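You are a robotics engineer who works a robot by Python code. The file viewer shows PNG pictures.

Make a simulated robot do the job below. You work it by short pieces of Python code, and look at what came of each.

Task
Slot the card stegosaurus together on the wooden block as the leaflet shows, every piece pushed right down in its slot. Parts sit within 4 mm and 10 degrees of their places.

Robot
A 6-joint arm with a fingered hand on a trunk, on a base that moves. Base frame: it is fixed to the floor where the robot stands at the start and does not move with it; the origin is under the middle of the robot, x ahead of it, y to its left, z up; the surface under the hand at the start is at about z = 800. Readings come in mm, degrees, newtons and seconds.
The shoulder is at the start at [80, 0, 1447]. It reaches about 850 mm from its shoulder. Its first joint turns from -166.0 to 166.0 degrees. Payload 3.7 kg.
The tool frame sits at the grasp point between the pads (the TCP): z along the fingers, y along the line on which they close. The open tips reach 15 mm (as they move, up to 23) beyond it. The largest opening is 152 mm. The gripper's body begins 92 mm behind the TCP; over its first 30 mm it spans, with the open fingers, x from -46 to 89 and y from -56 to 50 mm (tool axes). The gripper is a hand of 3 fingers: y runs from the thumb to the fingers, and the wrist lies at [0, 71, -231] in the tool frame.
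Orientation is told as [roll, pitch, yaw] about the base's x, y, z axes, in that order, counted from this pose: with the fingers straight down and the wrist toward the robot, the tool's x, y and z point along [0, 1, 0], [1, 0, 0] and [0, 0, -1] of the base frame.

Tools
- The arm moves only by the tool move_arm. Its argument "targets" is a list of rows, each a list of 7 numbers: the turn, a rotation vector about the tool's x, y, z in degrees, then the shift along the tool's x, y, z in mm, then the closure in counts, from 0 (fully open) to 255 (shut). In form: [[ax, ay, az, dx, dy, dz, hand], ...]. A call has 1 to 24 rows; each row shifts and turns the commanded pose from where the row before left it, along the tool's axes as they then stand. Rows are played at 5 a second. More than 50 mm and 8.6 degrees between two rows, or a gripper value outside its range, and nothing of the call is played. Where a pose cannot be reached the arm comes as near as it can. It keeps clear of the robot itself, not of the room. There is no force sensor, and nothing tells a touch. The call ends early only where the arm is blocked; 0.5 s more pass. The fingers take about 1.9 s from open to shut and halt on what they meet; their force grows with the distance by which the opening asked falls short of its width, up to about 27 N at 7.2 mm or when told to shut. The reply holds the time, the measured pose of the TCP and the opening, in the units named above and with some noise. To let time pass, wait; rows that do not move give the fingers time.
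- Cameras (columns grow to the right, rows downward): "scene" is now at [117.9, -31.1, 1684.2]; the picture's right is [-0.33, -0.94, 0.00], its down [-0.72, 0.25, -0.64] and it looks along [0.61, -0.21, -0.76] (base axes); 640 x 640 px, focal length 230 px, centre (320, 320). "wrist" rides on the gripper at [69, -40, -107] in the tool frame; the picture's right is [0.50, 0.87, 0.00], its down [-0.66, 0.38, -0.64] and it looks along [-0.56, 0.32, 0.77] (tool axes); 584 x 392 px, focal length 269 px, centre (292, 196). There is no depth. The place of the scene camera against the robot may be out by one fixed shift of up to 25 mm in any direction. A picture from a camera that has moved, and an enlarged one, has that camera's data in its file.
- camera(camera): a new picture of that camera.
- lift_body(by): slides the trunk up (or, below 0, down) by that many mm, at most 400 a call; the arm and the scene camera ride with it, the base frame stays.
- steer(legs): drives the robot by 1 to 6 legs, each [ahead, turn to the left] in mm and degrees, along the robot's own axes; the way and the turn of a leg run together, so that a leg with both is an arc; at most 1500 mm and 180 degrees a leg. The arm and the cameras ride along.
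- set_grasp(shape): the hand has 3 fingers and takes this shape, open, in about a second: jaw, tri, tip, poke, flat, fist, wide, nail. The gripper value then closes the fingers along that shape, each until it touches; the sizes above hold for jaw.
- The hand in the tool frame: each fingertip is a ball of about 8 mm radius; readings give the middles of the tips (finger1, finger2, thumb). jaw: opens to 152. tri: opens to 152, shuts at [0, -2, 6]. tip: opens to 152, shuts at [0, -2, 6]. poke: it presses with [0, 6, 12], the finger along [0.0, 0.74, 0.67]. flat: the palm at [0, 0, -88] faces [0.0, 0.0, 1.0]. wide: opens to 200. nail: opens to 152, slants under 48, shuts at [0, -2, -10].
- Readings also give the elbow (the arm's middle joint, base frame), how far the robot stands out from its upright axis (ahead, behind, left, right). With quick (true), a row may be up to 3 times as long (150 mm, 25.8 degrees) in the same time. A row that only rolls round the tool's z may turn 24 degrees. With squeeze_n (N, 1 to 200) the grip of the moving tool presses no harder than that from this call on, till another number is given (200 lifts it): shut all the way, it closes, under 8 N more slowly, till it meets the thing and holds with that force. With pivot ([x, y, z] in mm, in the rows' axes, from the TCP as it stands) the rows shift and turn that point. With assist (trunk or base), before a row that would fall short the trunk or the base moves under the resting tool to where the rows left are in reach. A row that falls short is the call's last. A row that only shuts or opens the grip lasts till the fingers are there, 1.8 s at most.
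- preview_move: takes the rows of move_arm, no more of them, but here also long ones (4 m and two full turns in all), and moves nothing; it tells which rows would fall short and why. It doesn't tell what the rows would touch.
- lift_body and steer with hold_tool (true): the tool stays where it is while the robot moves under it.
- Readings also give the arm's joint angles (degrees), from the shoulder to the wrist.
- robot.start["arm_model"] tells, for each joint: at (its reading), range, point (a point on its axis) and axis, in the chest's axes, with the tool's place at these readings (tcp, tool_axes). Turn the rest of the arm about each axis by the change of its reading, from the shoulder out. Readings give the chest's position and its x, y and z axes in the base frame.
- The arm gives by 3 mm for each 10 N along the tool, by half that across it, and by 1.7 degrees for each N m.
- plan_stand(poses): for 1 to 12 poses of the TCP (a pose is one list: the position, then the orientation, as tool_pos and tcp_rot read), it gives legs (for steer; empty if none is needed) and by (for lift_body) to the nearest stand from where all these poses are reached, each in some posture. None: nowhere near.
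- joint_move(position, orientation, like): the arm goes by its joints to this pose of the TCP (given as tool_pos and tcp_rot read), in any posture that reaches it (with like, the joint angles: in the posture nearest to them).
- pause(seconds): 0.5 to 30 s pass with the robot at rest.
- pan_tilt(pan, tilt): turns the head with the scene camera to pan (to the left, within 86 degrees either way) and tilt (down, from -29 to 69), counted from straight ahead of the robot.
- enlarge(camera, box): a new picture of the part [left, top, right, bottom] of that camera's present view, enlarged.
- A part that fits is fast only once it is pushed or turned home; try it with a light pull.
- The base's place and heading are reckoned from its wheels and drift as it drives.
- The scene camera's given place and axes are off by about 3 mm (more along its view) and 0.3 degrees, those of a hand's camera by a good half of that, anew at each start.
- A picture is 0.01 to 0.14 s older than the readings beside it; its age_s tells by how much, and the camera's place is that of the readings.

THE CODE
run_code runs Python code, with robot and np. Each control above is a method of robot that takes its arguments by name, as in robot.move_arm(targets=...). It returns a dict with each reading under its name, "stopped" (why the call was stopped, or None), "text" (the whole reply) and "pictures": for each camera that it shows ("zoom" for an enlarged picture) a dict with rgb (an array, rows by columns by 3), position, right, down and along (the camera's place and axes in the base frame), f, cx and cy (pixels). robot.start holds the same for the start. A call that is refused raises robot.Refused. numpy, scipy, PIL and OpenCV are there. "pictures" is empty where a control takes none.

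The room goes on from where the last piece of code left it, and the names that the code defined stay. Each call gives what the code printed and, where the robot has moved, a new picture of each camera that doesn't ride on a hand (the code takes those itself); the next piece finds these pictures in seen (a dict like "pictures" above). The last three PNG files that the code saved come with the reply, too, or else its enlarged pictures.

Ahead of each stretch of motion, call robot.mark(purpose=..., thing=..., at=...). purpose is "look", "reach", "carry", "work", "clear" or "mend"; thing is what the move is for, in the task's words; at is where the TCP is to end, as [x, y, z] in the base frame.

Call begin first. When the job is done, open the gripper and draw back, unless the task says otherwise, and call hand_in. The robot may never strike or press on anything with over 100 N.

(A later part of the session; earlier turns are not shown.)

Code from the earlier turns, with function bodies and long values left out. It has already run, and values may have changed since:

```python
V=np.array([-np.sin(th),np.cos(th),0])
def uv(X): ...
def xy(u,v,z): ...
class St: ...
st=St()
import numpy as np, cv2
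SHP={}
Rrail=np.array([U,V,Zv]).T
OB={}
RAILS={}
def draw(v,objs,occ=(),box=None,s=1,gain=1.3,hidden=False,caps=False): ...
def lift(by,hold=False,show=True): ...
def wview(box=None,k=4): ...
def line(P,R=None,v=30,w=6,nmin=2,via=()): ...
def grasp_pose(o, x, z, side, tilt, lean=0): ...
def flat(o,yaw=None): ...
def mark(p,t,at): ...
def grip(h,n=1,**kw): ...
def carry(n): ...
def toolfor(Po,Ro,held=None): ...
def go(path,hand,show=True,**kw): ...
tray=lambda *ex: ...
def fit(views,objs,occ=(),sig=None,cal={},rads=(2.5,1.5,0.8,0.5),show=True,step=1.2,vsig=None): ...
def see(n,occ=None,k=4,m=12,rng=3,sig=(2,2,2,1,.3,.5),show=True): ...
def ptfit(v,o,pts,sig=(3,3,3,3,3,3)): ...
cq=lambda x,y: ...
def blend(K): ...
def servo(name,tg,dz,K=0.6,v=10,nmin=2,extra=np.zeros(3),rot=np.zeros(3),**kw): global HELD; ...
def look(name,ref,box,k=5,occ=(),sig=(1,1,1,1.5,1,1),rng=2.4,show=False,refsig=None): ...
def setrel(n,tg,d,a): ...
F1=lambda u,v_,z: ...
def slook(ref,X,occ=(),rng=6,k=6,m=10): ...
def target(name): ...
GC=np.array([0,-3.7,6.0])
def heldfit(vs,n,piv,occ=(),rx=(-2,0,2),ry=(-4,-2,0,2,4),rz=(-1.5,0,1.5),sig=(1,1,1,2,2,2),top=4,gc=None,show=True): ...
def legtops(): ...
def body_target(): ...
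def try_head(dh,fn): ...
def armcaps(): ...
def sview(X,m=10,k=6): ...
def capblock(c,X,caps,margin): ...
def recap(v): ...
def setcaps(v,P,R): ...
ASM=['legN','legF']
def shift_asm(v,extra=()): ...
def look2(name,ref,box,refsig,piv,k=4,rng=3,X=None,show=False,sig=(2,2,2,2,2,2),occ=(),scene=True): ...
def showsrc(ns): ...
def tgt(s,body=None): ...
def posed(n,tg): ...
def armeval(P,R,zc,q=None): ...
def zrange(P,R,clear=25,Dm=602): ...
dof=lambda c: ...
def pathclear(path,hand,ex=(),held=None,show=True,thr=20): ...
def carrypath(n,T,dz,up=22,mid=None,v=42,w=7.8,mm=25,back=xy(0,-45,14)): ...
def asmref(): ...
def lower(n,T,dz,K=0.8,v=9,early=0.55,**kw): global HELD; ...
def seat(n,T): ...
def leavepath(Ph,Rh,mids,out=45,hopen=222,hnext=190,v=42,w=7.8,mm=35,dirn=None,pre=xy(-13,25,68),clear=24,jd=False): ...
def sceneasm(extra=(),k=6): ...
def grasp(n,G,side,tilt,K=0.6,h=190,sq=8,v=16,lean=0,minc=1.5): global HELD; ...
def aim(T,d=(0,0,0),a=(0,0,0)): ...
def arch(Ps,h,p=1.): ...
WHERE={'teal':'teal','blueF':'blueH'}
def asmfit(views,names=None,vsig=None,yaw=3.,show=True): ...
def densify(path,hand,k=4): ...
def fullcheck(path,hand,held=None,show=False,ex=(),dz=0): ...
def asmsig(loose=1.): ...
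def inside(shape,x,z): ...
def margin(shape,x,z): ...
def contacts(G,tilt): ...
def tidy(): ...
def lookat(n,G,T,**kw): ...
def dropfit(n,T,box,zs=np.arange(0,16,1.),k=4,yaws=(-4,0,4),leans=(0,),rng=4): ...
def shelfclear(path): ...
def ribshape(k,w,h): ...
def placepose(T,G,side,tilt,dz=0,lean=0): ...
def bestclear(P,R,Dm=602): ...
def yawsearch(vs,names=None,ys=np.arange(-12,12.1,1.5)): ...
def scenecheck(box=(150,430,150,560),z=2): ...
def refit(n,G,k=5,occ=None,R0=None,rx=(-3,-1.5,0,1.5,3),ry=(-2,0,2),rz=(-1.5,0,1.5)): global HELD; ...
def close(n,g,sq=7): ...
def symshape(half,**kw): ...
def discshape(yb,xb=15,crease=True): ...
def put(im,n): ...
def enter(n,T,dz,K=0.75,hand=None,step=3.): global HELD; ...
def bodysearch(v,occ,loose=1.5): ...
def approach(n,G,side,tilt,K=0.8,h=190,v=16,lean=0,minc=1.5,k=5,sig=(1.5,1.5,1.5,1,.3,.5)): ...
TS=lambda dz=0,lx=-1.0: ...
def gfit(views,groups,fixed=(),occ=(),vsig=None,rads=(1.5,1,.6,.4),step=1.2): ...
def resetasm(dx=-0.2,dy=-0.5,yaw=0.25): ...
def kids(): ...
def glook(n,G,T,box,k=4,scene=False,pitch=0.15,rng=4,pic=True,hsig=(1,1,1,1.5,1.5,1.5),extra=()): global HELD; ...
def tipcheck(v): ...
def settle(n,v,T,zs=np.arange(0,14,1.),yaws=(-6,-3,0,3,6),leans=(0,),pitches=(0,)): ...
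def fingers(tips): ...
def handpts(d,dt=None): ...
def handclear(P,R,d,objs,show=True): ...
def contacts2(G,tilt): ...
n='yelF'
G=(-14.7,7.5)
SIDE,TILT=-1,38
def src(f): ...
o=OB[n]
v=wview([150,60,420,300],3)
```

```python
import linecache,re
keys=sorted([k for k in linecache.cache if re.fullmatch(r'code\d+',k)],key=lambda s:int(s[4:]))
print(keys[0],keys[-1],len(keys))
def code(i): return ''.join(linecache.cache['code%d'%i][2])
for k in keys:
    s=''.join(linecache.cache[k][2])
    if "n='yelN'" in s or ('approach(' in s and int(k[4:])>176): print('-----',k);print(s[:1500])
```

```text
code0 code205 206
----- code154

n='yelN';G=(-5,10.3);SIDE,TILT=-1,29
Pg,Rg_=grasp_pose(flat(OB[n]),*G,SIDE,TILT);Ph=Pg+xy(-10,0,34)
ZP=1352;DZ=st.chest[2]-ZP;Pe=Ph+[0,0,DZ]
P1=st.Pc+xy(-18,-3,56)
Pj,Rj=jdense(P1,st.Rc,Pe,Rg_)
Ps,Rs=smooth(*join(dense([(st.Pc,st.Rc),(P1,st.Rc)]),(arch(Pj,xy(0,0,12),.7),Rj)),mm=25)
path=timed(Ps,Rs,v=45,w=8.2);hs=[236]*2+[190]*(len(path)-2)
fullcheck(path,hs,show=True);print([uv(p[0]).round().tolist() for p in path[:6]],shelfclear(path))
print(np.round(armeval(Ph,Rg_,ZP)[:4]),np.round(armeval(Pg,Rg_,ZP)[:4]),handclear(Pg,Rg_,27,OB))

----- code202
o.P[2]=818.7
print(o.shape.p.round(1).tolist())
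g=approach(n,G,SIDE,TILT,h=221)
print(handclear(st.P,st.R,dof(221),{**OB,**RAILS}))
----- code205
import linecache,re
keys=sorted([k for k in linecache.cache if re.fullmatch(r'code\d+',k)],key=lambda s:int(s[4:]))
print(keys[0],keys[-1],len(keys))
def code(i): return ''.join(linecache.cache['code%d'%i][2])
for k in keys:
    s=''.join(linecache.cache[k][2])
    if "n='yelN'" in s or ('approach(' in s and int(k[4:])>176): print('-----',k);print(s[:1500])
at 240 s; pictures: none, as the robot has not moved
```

```python
for k,dv in (('r2R',-4.6),('r2L',4.6)):
    p=uv(RAILS[k].P);RAILS[k].P=xy(871.5,-182.5+dv,801)
v=wview([180,60,330,260],4)
P0={k:RAILS[k].P.copy() for k in ('r2R','r2L')}
fit([v],{k:RAILS[k] for k in P0},[o],{'*':[4,.3,2,.1,.05,.2]},rads=(2,1.2,.7,.5))
put(draw(v,[o,RAILS['r2R'],RAILS['r2L']],[],gain=1.3),'w.png')
T=tgt('yelH');oo={k:OB[k] for k in ASM};rl={k:RAILS[k] for k in P0}
for G_ in ((-5,11.5),(-8,11.5),(-11,10),(-12,10.5),(-13,9),(-13,10),(-14.2,8.5),(-14.7,7.5),(-14.7,8.5)):
    for t in (26,30,34,38):
        dzs=[dz for dz in np.arange(5,26,.5) if min([c[0] for c in handclear(*placepose(T,G_,-1,t,dz),9.,oo).values()]+[9])>-0.3]
        dz=dzs[0] if dzs else 26
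        Pp=grasp_pose(flat(o),*G_,-1,t)
        print(G_,t,'marg',[round(margin(SHP['yellow'],*c),1) for c in contacts2(G_,t)],'dz',dz,'pick',{k:c[0] for k,c in handclear(*Pp,dof(221),rl).items() if k!='r2L'},zrange(*Pp) and zrange(*Pp)[:2],zrange(*placepose(T,G_,-1,t,12)) and zrange(*placepose(T,G_,-1,t,12))[:3])
```

```text
r2R [ 871.4  -187.43  801.14] rot [-0.02  0.    0.22] sd [4.   0.18 0.92 0.1  0.05 0.05] [(0, 135, 149)]
r2L [ 871.16 -178.74  800.5 ] rot [-0.05  0.    0.19] sd [4.   0.16 1.01 0.1  0.05 0.03] [(0, 155, 169)]
(-5, 11.5) 26 marg [6.7, 5.8, 2.5] dz 23.0 pick {'r2R': 2.7, 'floor': 7.6} None (1065, 1390, 90)
(-5, 11.5) 30 marg [7.3, 5.8, 2.0] dz 23.0 pick {'r2R': 1.8, 'floor': 6.6} (1050, 1120) (1120, 1410, 88)
(-5, 11.5) 34 marg [7.8, 5.7, 1.5] dz 22.5 pick {'r2R': 1.0, 'floor': 5.6} (1105, 1175) (1150, 1425, 84)
(-5, 11.5) 38 marg [8.3, 5.7, 1.0] dz 22.5 pick {'r2R': 0.3, 'floor': 4.7} (1135, 1205) (1180, 1440, 82)
(-8, 11.5) 26 marg [5.0, 5.8, 2.5] dz 21.5 pick {'r2R': 2.7, 'floor': 7.6} None (1075, 1395, 90)
(-8, 11.5) 30 marg [5.5, 5.8, 2.0] dz 21.5 pick {'r2R': 1.8, 'floor': 6.6} (1065, 1135) (1125, 1415, 89)
(-8, 11.5) 34 marg [6.0, 5.7, 1.5] dz 21.5 pick {'r2R': 1.0, 'floor': 5.6} (1110, 1185) (1155, 1430, 85)
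(-8, 11.5) 38 marg [6.6, 5.7, 1.0] dz 21.5 pick {'r2R': 0.3, 'floor': 4.7} (1140, 1215) (1185, 1440, 78)
(-11, 10) 26 marg [4.2, 5.7, 4.0] dz 19.5 pick {'r2R': 1.5, 'floor': 6.1} None (1085, 1400, 91)
(-11, 10) 30 marg [4.6, 5.8, 3.5] dz 19.5 pick {'r2R': 0.6, 'floor': 5.1} (1075, 1150) (1130, 1420, 89)
(-11, 10) 34 marg [5.0, 5.8, 3.0] dz 20.0 pick {'r2R': -0.1, 'floor': 4.1} (1120, 1190) (1160, 1435, 85)
(-11, 10) 38 marg [5.4, 5.8, 2.5] dz 20.0 pick {'r2R': -0.8, 'floor': 3.2} (1145, 1220) (1190, 1445, 79)
(-12, 10.5) 26 marg [3.1, 4.7, 3.5] dz 17.0 pick {'r2R': 1.9, 'floor': 6.6} None (1090, 1400, 89)
(-12, 10.5) 30 marg [3.5, 4.8, 3.0] dz 17.5 pick {'r2R': 1.0, 'floor': 5.6} (1080, 1155) (1130, 1420, 88)
(-12, 10.5) 34 marg [3.9, 4.8, 2.5] dz 17.5 pick {'r2R': 0.2, 'floor': 4.6} (1120, 1195) (1165, 1435, 84)
(-12, 10.5) 38 marg [4.4, 4.8, 2.0] dz 18.0 pick {'r2R': -0.5, 'floor': 3.7} (1150, 1220) (1190, 1445, 78)
(-13, 9) 26 marg [2.3, 5.4, 5.0] dz 11.0 pick {'r2R': 0.6, 'floor': 5.1} (1020, 1060) (1095, 1400, 88)
(-13, 9) 30 marg [2.7, 5.4, 4.5] dz 15.0 pick {'r2R': -0.2, 'floor': 4.1} (1085, 1155) (1135, 1420, 87)
(-13, 9) 34 marg [3.1, 5.4, 4.0] dz 16.0 pick {'r2R': -0.9, 'floor': 3.1} (1125, 1195) (1165, 1435, 83)
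(-13, 9) 38 marg [3.6, 5.4, 3.5] dz 16.5 pick {'r2R': -1.5, 'floor': 2.2} (1150, 1225) (1195, 1445, 77)
(-13, 10) 26 marg [2.2, 4.6, 4.0] dz 10.0 pick {'r2R': 1.5, 'floor': 6.1} (1020, 1060) (1090, 1405, 92)
(-13, 10) 30 marg [2.6, 4.6, 3.5] dz 14.0 pick {'r2R': 0.6, 'floor': 5.1} (1080, 1160) (1135, 1425, 91)
(-13, 10) 34 marg [3.0, 4.6, 3.0] dz 15.0 pick {'r2R': -0.1, 'floor': 4.1} (1120, 1200) (1165, 1440, 87)
(-13, 10) 38 marg [3.5, 4.6, 2.5] dz 15.5 pick {'r2R': -0.8, 'floor': 3.2} (1150, 1225) (1190, 1450, 81)
(-14.2, 8.5) 26 marg [1.2, 5.1, 5.5] dz 11.5 pick {'r2R': 0.3, 'floor': 4.6} (1010, 1080) (1100, 1405, 91)
(-14.2, 8.5) 30 marg [1.6, 5.1, 5.0] dz 10.5 pick {'r2R': -0.5, 'floor': 3.6} (1085, 1160) (1140, 1425, 90)
(-14.2, 8.5) 34 marg [2.0, 5.1, 4.5] dz 10.0 pick {'r2R': -1.2, 'floor': 2.6} (1125, 1200) (1170, 1440, 86)
(-14.2, 8.5) 38 marg [2.5, 5.1, 4.0] dz 9.0 pick {'r2R': -1.8, 'floor': 1.7} (1155, 1225) (1195, 1450, 80)
(-14.7, 7.5) 26 marg [0.9, 5.6, 6.5] dz 12.0 pick {'r2R': -0.5, 'floor': 3.6} (1020, 1085) (1100, 1405, 90)
(-14.7, 7.5) 30 marg [1.3, 5.6, 6.0] dz 11.5 pick {'r2R': -1.2, 'floor': 2.6} (1090, 1165) (1140, 1425, 89)
(-14.7, 7.5) 34 marg [1.7, 5.6, 5.5] dz 10.5 pick {'r2R': -1.9, 'floor': 1.6} (1125, 1200) (1170, 1440, 85)
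(-14.7, 7.5) 38 marg [2.1, 5.6, 5.0] dz 10.0 pick {'r2R': -2.4, 'floor': 0.7} (1155, 1225) (1195, 1450, 79)
(-14.7, 8.5) 26 marg [0.7, 4.8, 5.5] dz 11.0 pick {'r2R': 0.3, 'floor': 4.6} (1015, 1085) (1100, 1405, 90)
(-14.7, 8.5) 30 marg [1.1, 4.8, 5.0] dz 10.5 pick {'r2R': -0.5, 'floor': 3.6} (1090, 1165) (1140, 1425, 89)
(-14.7, 8.5) 34 marg [1.5, 4.8, 4.5] dz 9.5 pick {'r2R': -1.2, 'floor': 2.6} (1125, 1200) (1170, 1440, 85)
(-14.7, 8.5) 38 marg [2.0, 4.8, 4.0] dz 9.0 pick {'r2R': -1.8, 'floor': 1.7} (1155, 1225) (1195, 1450, 79)
at 240 s; pictures: w.png
```

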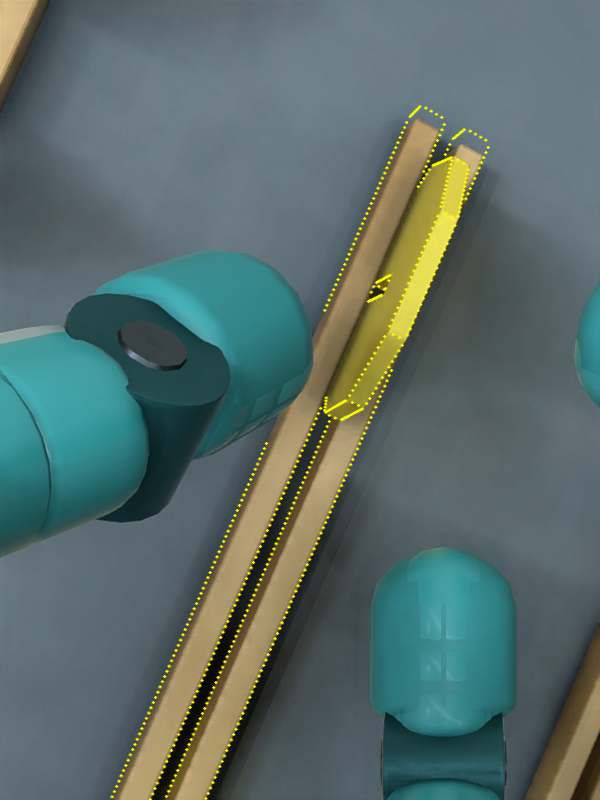

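```python
G=(-14.1,9.8);TILT=33
Pg,Rg_=grasp_pose(flat(o),*G,SIDE,TILT);Pg=Pg-0.6*V
print([round(margin(SHP['yellow'],*c),1) for c in contacts2(G,TILT)],handclear(Pg,Rg_,dof(221),{**rl,'yelF':o}),zrange(Pg,Rg_),zrange(*placepose(T,G,-1,TILT,11)))
print([(dz,handclear(*placepose(T,G,-1,TILT,dz),9.,oo)) for dz in (10,12,14)])
off=0.8*(st.P-st.Pc);H=st.chest[2]-1185
path=line(Pg-off+[0,0,H],Rg_,v=10,w=3);rep,b,_=fullcheck(path,221)
mark('reach','yellow disc',Pg)
r=go(path,221)
v=see(n,rng=2.5,k=5,show=True,sig=(1.5,1.5,1.5,1,.3,.5));g=o.R.T@(st.P+st.R@GC-o.P);print('grip point',g,H)
put(draw(v,[o],tray(),gain=1.3),'w.png')
```

```text
[1.8, 4.1, 3.3] {'r2R': (0.3, 30), 'yelF': (2.4, 0), 'floor': (4.1, 0), 'r2L': (7.6, 30)} (1115, 1190, 162, [50.0, -85.0, 51.0]) (1160, 1435, 86, [52.0, -58.0, 53.0])
[(10, {'body': (0.7, 60), 'purF': (5.3, 73)}), (12, {'body': (0.7, 60), 'purF': (6.4, 73)}), (14, {'body': (0.7, 60), 'purF': (7.6, 72)})]
  rows 2 maxD 597.3 viol 0.0 leaf 162 wall 109 elbowz 965 jump 10
  hand {'yelF': (16.6, 7, 30)} | piece 
t 240.9 P [ 970.7  -185.9   867.44] P-cmd [ 0.91 -1.54  0.29] rot-cmd [ 0.19  0.04 -0.02] w 23.6 tips [[16.8, 8.9, 4.9], [-15.6, 9.2, 4.5], [0.1, -17.7, 5.4]] q [26.3, 61.6, 0.0, 29.8, 49.9, -85.2, 50.8] chest [ 243.08  -13.36 1219.  ]
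yelF [ 987.83 -182.75  818.49] rot [0.01 0.05 0.28] sd [0.28 0.29 1.23 0.35 0.27 0.23] [(0, 63, 66)]
grip point [-13.91   0.66  43.91] 34.09999999999991
at 241 s; pictures: scene, w.png
```

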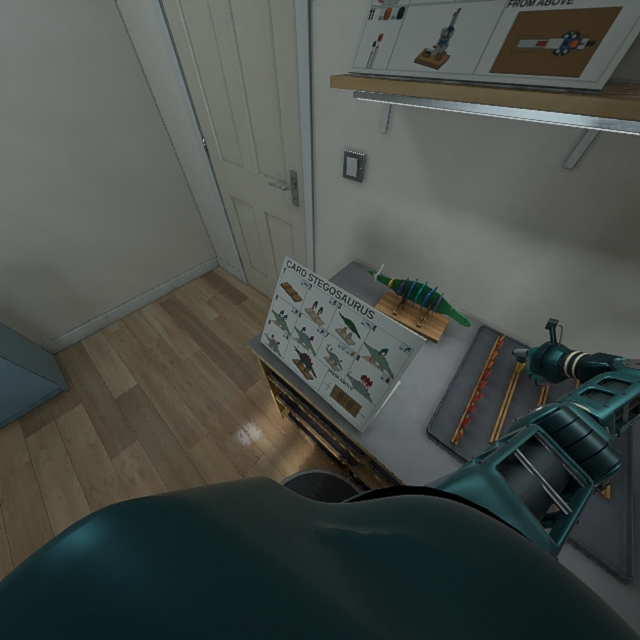

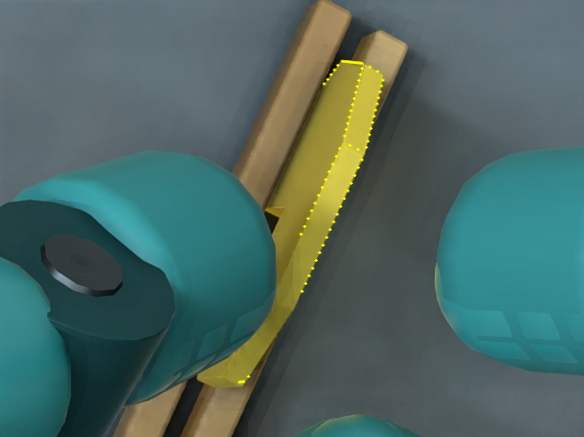

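```python
print(Rrail[:,1]@V)
r=go([(st.Pc+xy(-0.2,-1.2,0),st.Rc)],221,show=False)
lift(-33.8)
v=see(n,rng=2.5,k=5,show=True,sig=(1.5,1.5,1.,1,.3,.5));g=o.R.T@(st.P+st.R@GC-o.P);print('grip point',g,handclear(st.P,st.R,dof(221),{**rl,'yelF':o}))
put(draw(v,[o],tray(),gain=1.3),'w.png')
```

```text
1.0
t 242.5 P [ 969.48 -187.79  833.39] P-cmd [-0.1  -2.24  0.03] rot-cmd [ 0.12 -0.09 -0.07] w 18.9 tips [[16.7, 8.7, 6.1], [-14.0, 9.0, 7.0], [-0.3, -18.1, 6.0]] q [26.5, 61.6, 0.0, 29.6, 49.9, -85.1, 50.4] chest [ 242.22  -13.65 1186.  ]
yelF [ 987.09 -182.49  819.61] rot [-0.07 -0.    0.14] sd [0.05 0.08 0.28 0.22 0.25 0.11] [(0, 137, 139)]
grip point [-14.34  -1.56   8.76] {'r2R': (0.8, 30), 'yelF': (3.0, 60), 'floor': (3.9, 0), 'r2L': (8.3, 30)}
at 242 s; pictures: scene, w.png
```

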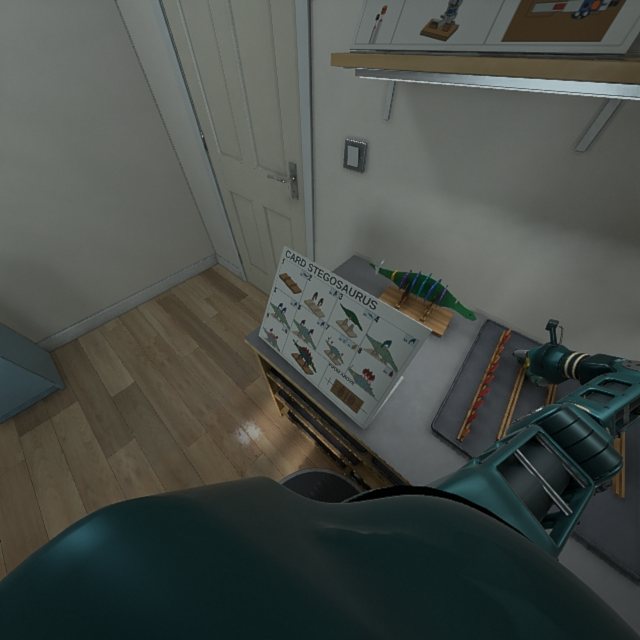

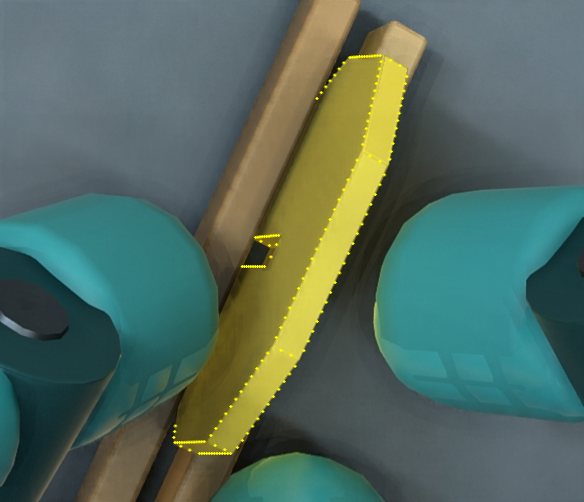

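```python
G=close(n,g,7);print(G,[round(margin(SHP['yellow'],*c),1) for c in contacts2(G,TILT)])
```

```text
t 243.8 P [ 969.85 -187.27  833.01] P-cmd [ 0.26 -1.71 -0.34] rot-cmd [ 0.09 -0.07 -0.04] w 2.1 tips [[4.9, 3.6, 5.2], [-6.7, 4.2, 5.9], [-0.2, -11.3, 7.1]] q [26.4, 61.6, 0.0, 29.5, 49.9, -85.0, 50.4] chest [ 242.44  -13.7  1186.  ]
scores [6.66, 6.53, 6.53, 6.52] grip in tool [ 0.09 -3.59  6.16] turned [-0.02  0.45 -0.16]
grip point [-14.51   0.11   8.84] [-0.09  0.44 -0.02]
(np.float64(-14.509952121877808), np.float64(8.843719055537697)) [1.6, 4.6, 4.3]
at 245 s; pictures: scene, w.png
```

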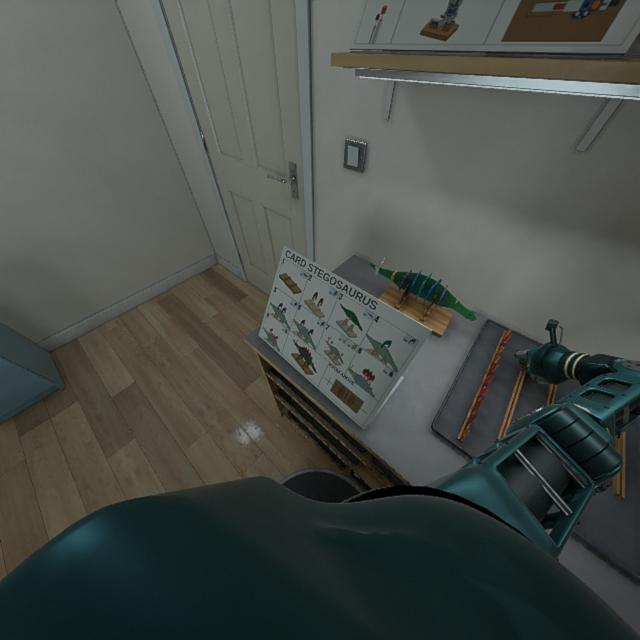

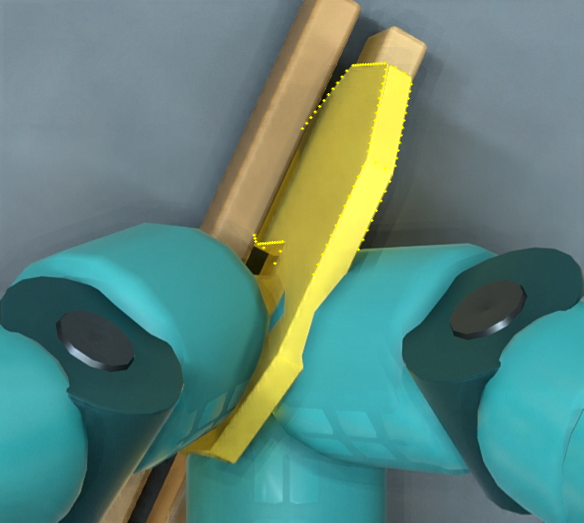

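```python
T=tgt('yelH')
for zc in (1186,1220,1260): print(zc,[np.round(armeval(*placepose(T,G,SIDE,TILT,dz),zc)[:4]) for dz in (10,25,40)])
path=carrypath(n,T,24,up=16,mid=[(xy(962,-90,925),st.Rc)],back=xy(0,-45,22),mm=25)
rep,b,bh=fullcheck(path,255,held=n,show=True);print([uv(p[0]).round().tolist() for p in path])
```

```text
1186 [array([517.,  21.,  36., 913.]), array([515.,  19.,  36., 921.]), array([514.,  18.,  36., 928.])]
1220 [array([522.,  24.,  38., 931.]), array([520.,  23.,  38., 938.]), array([517.,  21.,  38., 945.])]
1260 [array([531.,  29.,  40., 957.]), array([528.,  27.,  40., 962.]), array([524.,  25.,  40., 967.])]
   u v z  D viol leaf wall elbowz | joints
   [970, -186, 846, 595, 0, 160, 102, 959, 26, 60, 37, 49, -88, 55]
   [969, -180, 871, 586, 0, 157, 102, 956, 26, 59, 44, 49, -92, 60]
   [967, -150, 893, 568, 0, 141, 105, 942, 23, 56, 55, 49, -96, 68]
   [964, -117, 911, 552, 0, 124, 107, 933, 20, 54, 63, 49, -98, 74]
   [962, -83, 927, 538, 0, 108, 109, 930, 17, 53, 69, 48, -99, 80]
   [961, -48, 941, 527, 0, 91, 111, 929, 13, 53, 74, 47, -99, 84]
   [960, -13, 954, 519, 0, 74, 112, 929, 10, 53, 77, 46, -100, 88]
   [959, 24, 957, 514, 0, 56, 112, 927, 6, 52, 78, 45, -99, 90]
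   [959, 49, 947, 514, 0, 44, 113, 921, 3, 51, 79, 43, -97, 91]
   [959, 60, 942, 514, 0, 37, 113, 918, 2, 50, 78, 42, -95, 91]
   [959, 60, 942, 514, 0, 37, 113, 918, 2, 50, 78, 42, -95, 91]
  rows 10 maxD 594.8 viol 0.0 leaf 37 wall 102 elbowz 918 jump 11
  hand {'body': (4.2, 39, 60), 'floor': (11.1, 0, 0), 'purF': (12.8, 39, 69)} | piece {'body': (-1.1, 38)}
[[970.0, -186.0, 846.0], [969.0, -180.0, 871.0], [967.0, -150.0, 893.0], [964.0, -117.0, 911.0], [962.0, -83.0, 927.0], [961.0, -48.0, 941.0], [960.0, -13.0, 954.0], [959.0, 24.0, 957.0], [959.0, 49.0, 947.0], [959.0, 60.0, 942.0]]
at 245 s; pictures: none, as the robot has not moved
```

```python
path=carrypath(n,T,39,up=16,mid=[(xy(962,-90,930),st.Rc)],back=xy(0,-45,16),mm=25)
rep,b,bh=fullcheck(path,255,held=n);assert rep[:,5].min()>25 and all(c[0]>2 for c in bh.values())
mark('carry','yellow disc',toolfor(*T)[0]+[0,0,10])
r=go(path,255);carry(n)
G=refit(n,G,k=6,occ=list(asmref().values()),rx=(-4,-2,0,2,4));import shutil;shutil.copy('w.png','w0.png')
v,vs=lookat(n,G,lambda:tgt('yelH'),box=[100,0,500,260],hf=False,show=False)
```

```text
rows 10 maxD 594.8 viol 0.0 leaf 37 wall 102 elbowz 925 jump 11
  hand {'floor': (11.1, 0, 0), 'body': (14.5, 39, 60)} | piece {'body': (5.7, 39)}
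t 246.9 P [959.56  58.41 957.91] P-cmd [ 0.87 -1.3   1.27] rot-cmd [-0.04  0.27 -0.24] w 2.2 tips [[4.9, 3.6, 5.2], [-6.7, 4.2, 5.9], [-0.2, -11.3, 7.1]] q [2.0, 52.3, 0.0, 78.1, 42.3, -96.7, 92.5] chest [ 242.51  -13.58 1186.  ]
scores [7.33, 7.32, 7.32, 7.31] grip in tool [ 0.36 -4.09  5.3 ] turned [-2.62  0.26 -1.32]
grip point [-14.41  -0.35   8.04] [-2.61  0.11  0.92]
view err [-0.19  1.91 -0.95] [-0.04  0.31  0.2 ] P-cmd [0.12 0.54 0.33] | grip [ 0.11 -4.1   5.78] pts 82
  REL [-0.44  0.51 40.12] [-2.71  0.51 -1.37] body [-0.02 -0.14  0.1 ] [ 0.13 -0.01 -0.62]
at 247 s; pictures: scene, w0.png, w.png
```

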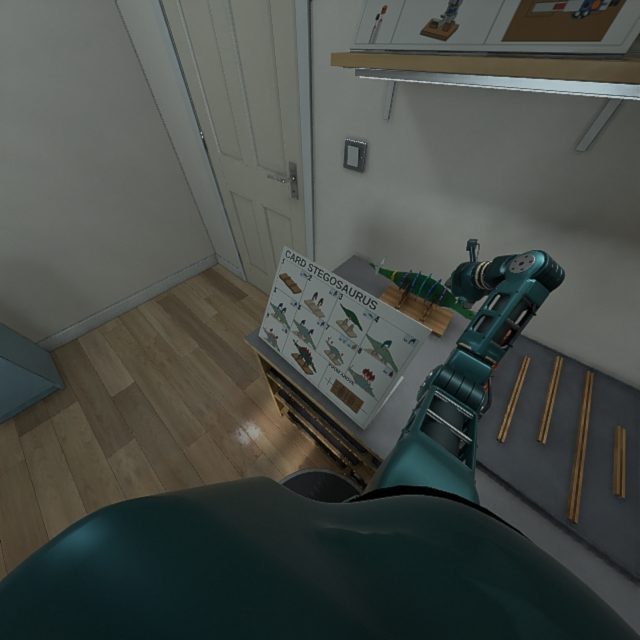

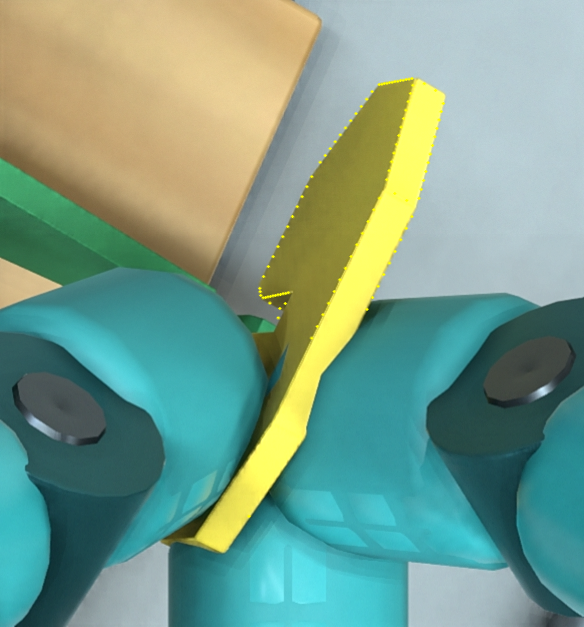

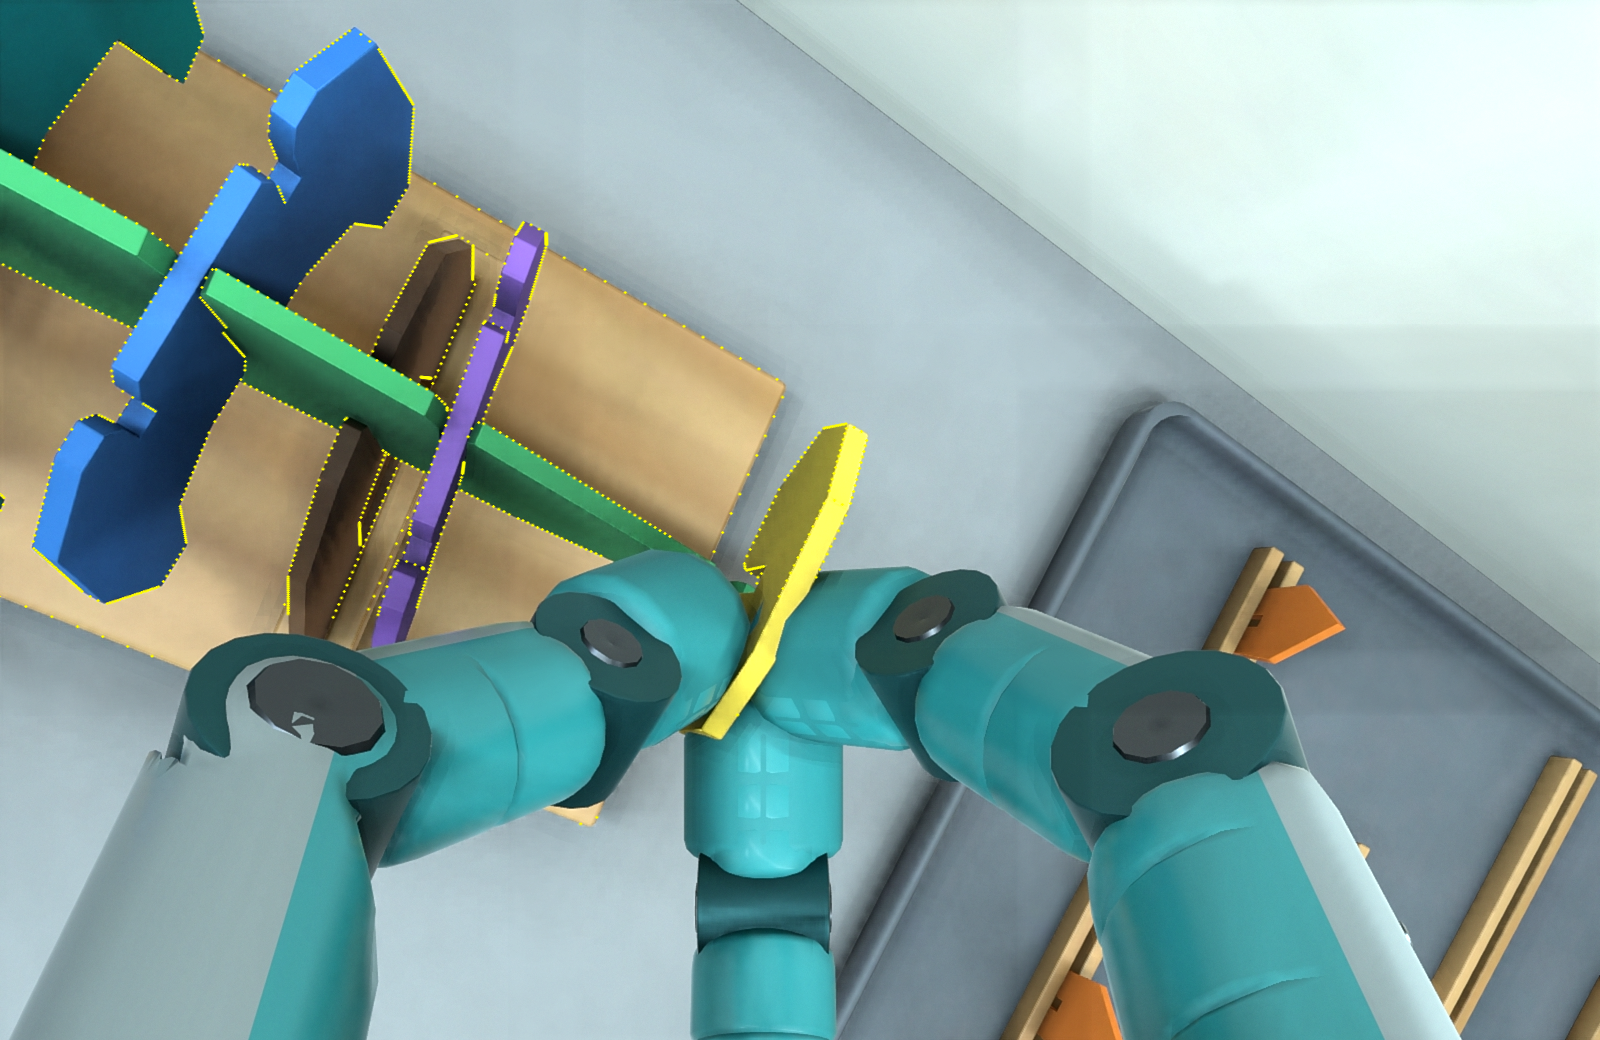

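```python
T=tgt('yelH')
r=enter(n,aim(T,a=(-0.6,0,-0.3)),20,step=6)
v,vs=glook(n,G,lambda:tgt('yelH'),[100,0,500,260],scene=True,pitch=0.4)
```

```text
rows 5 maxD 517.5 viol 0.0 leaf 42 wall 119 elbowz 916 jump 0
t 248.3 P [960.95  56.39 937.73] P-cmd [ 1.73 -2.79  1.17] rot-cmd [-0.09 -0.15 -0.08] w 2.2 tips [[4.9, 3.6, 5.2], [-6.7, 4.2, 5.9], [-0.2, -11.3, 7.1]] q [3.1, 50.3, 0.0, 76.6, 45.1, -94.4, 89.7] chest [ 242.51  -13.58 1186.  ]
scene shift at objects [-0.9   4.12  0.4 ]
fit (2451, 2666) view [-1.48  2.75 -0.79] P-cmd [0.12 0.21 0.31] body [ 0.05 -0.26 -0.05] [-0.14 -0.   -0.59]
  REL [ 0.28  0.21 19.9 ] [-0.66  0.18 -0.26] grip [-14.52  -0.24   8.36]
at 248 s; pictures: scene, w.png, s.png
```

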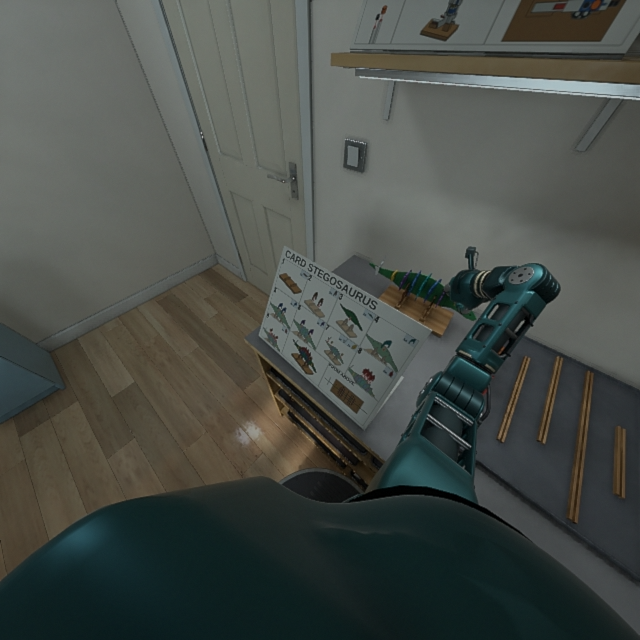

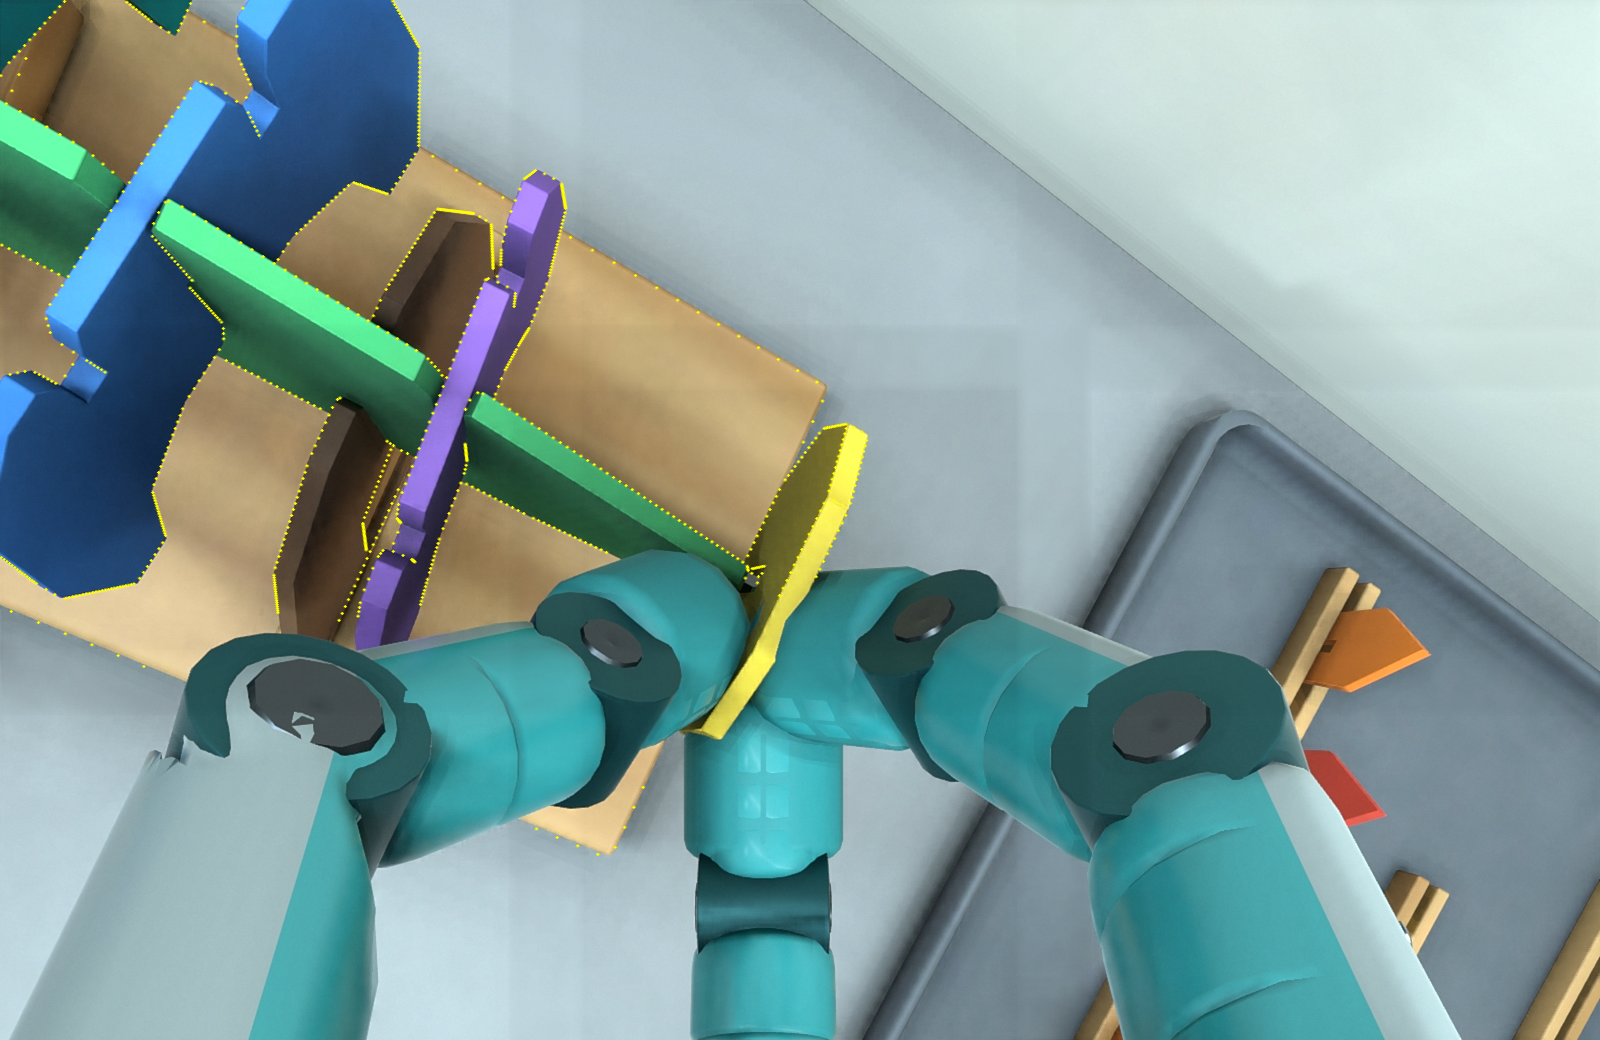

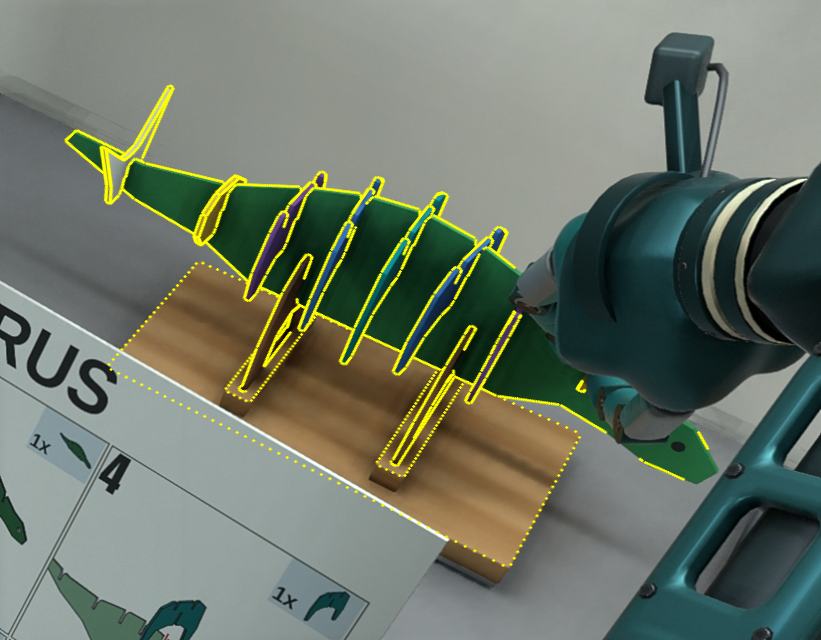

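```python
oo={k:OB[k] for k in ASM}
for dz in (8,9,10,11): print(dz,[handclear(st.P+[0,0,dz-19.9],st.R,d_,oo) for d_ in (9,dof(226))])
mark('work','yellow disc',st.Pc-[0,0,9.5])
lift(-9.5)
v,vs=glook(n,G,lambda:tgt('yelH'),[100,0,500,260],scene=True,pitch=0.7)
```

```text
8 [{'body': (-2.1, 0), 'purF': (5.1, 74)}, {'body': (1.1, 60), 'purF': (1.6, 73)}]
9 [{'body': (-1.3, 0), 'purF': (5.5, 73)}, {'body': (1.1, 60), 'purF': (2.2, 73)}]
10 [{'body': (-0.4, 0), 'purF': (6.0, 73)}, {'body': (1.1, 60), 'purF': (2.8, 72)}]
11 [{'body': (0.5, 0), 'purF': (6.5, 73)}, {'body': (1.1, 60), 'purF': (3.1, 72)}]
t 249.2 P [960.39  56.78 928.08] P-cmd [ 1.17 -2.4   1.02] rot-cmd [-0.01 -0.11 -0.11] w 2.2 tips [[4.9, 3.6, 5.2], [-6.7, 4.2, 5.9], [-0.2, -11.3, 7.1]] q [3.1, 50.4, 0.0, 76.9, 45.1, -94.6, 90.0] chest [ 241.86  -13.41 1176.5 ]
scene shift at objects [-0.65  4.13  0.21]
fit (2383, 2540) view [-1.32  1.75  0.59] P-cmd [-0.1  -0.36  1.54] body [ 0.06 -0.45 -0.02] [-0.13 -0.02 -0.63]
  REL [ 0.09 -0.44 11.13] [-0.54 -0.05 -0.38] grip [-14.68  -0.18   8.92]
at 249 s; pictures: scene, w.png, s.png
```

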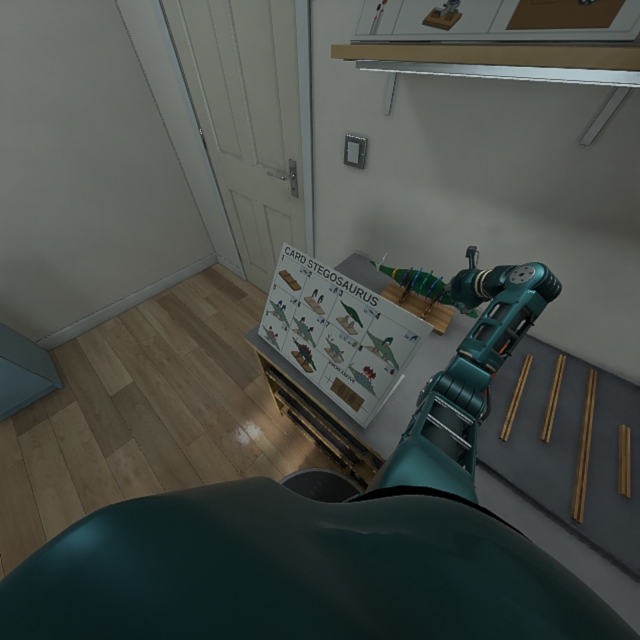

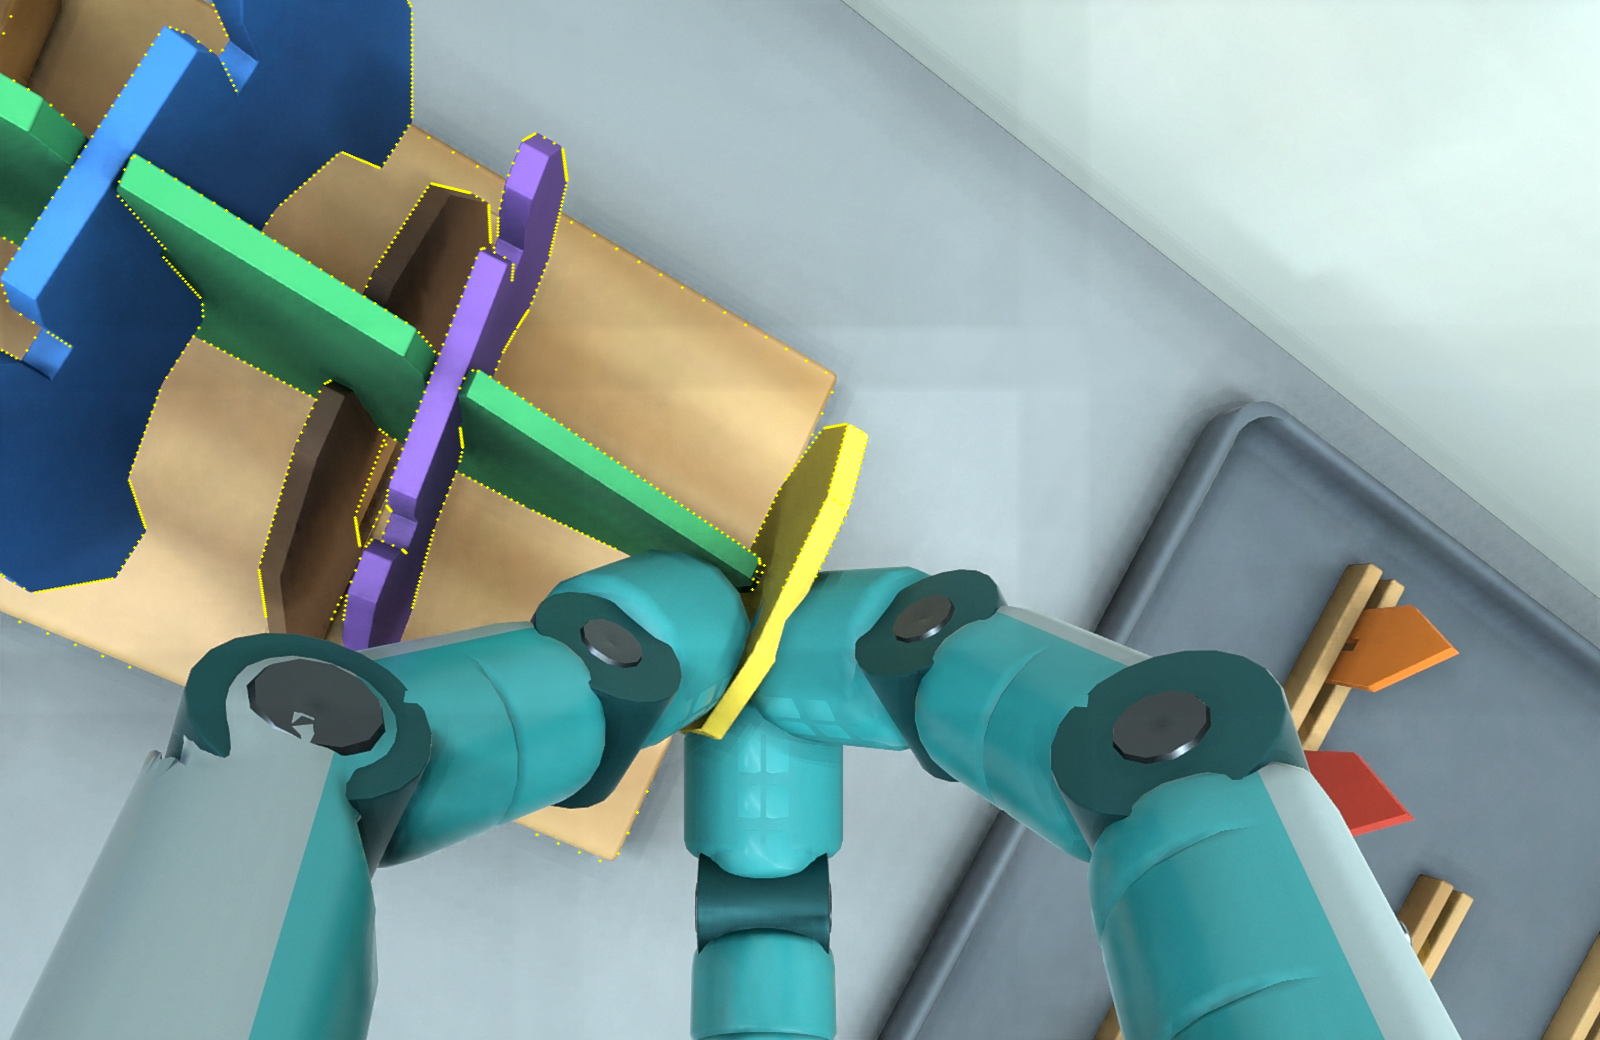

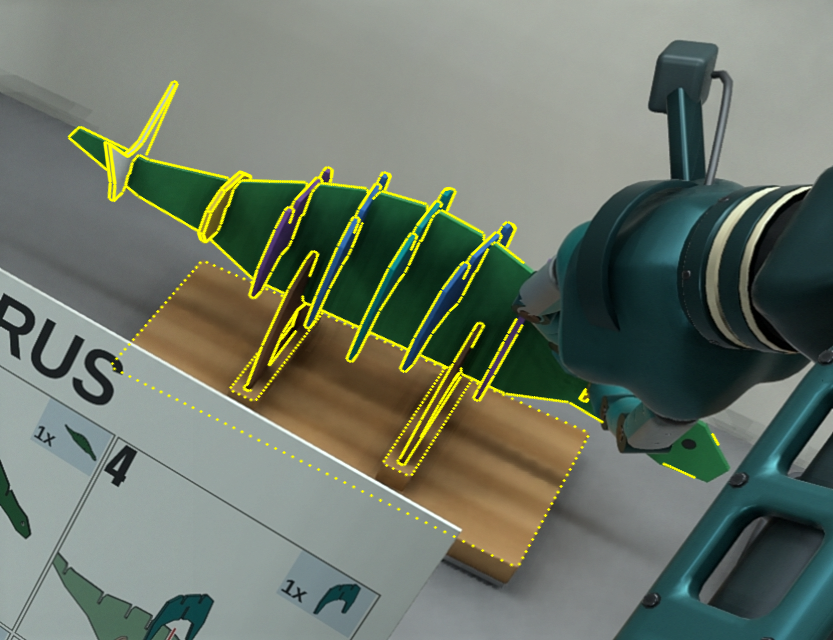

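```python
mark('clear','yellow disc',st.Pc+[0,0,50]);r=grip(227)
WHERE['yelF']='yelH'
v,vs=glook(None,None,None,[100,0,500,260],scene=True,pitch=0.7,pic=False)
settle(n,v,lambda:tgt('yelH'),zs=np.arange(0,13,1.5),leans=(-3,0,3),pitches=(-4,0,4))
```

```text
t 250.4 P [958.92  57.23 927.57] P-cmd [-0.3  -1.95  0.51] rot-cmd [ 0.01 -0.11 -0.22] w 16.5 tips [[13.2, 8.9, 5.7], [-14.0, 7.3, 6.6], [-0.6, -17.2, 5.6]] q [3.1, 50.4, 0.0, 76.8, 45.1, -94.6, 89.9] chest [ 242.06  -13.37 1176.5 ]
scene shift at objects [-0.58  4.1   0.29]
fit (2296, 2441) view [ 0.06  1.35 -0.08] P-cmd [-0.18 -0.37  0.37] body [ 0.1  -0.47 -0.05] [-0.18 -0.01 -0.64]
scores [7.6, 7.4, 7.4, 7.4, 7.4] yelF [-0.03 -0.08 -0.9 ] [ 0.15 -0.21 -1.26]
at 250 s; pictures: scene, w.png
```

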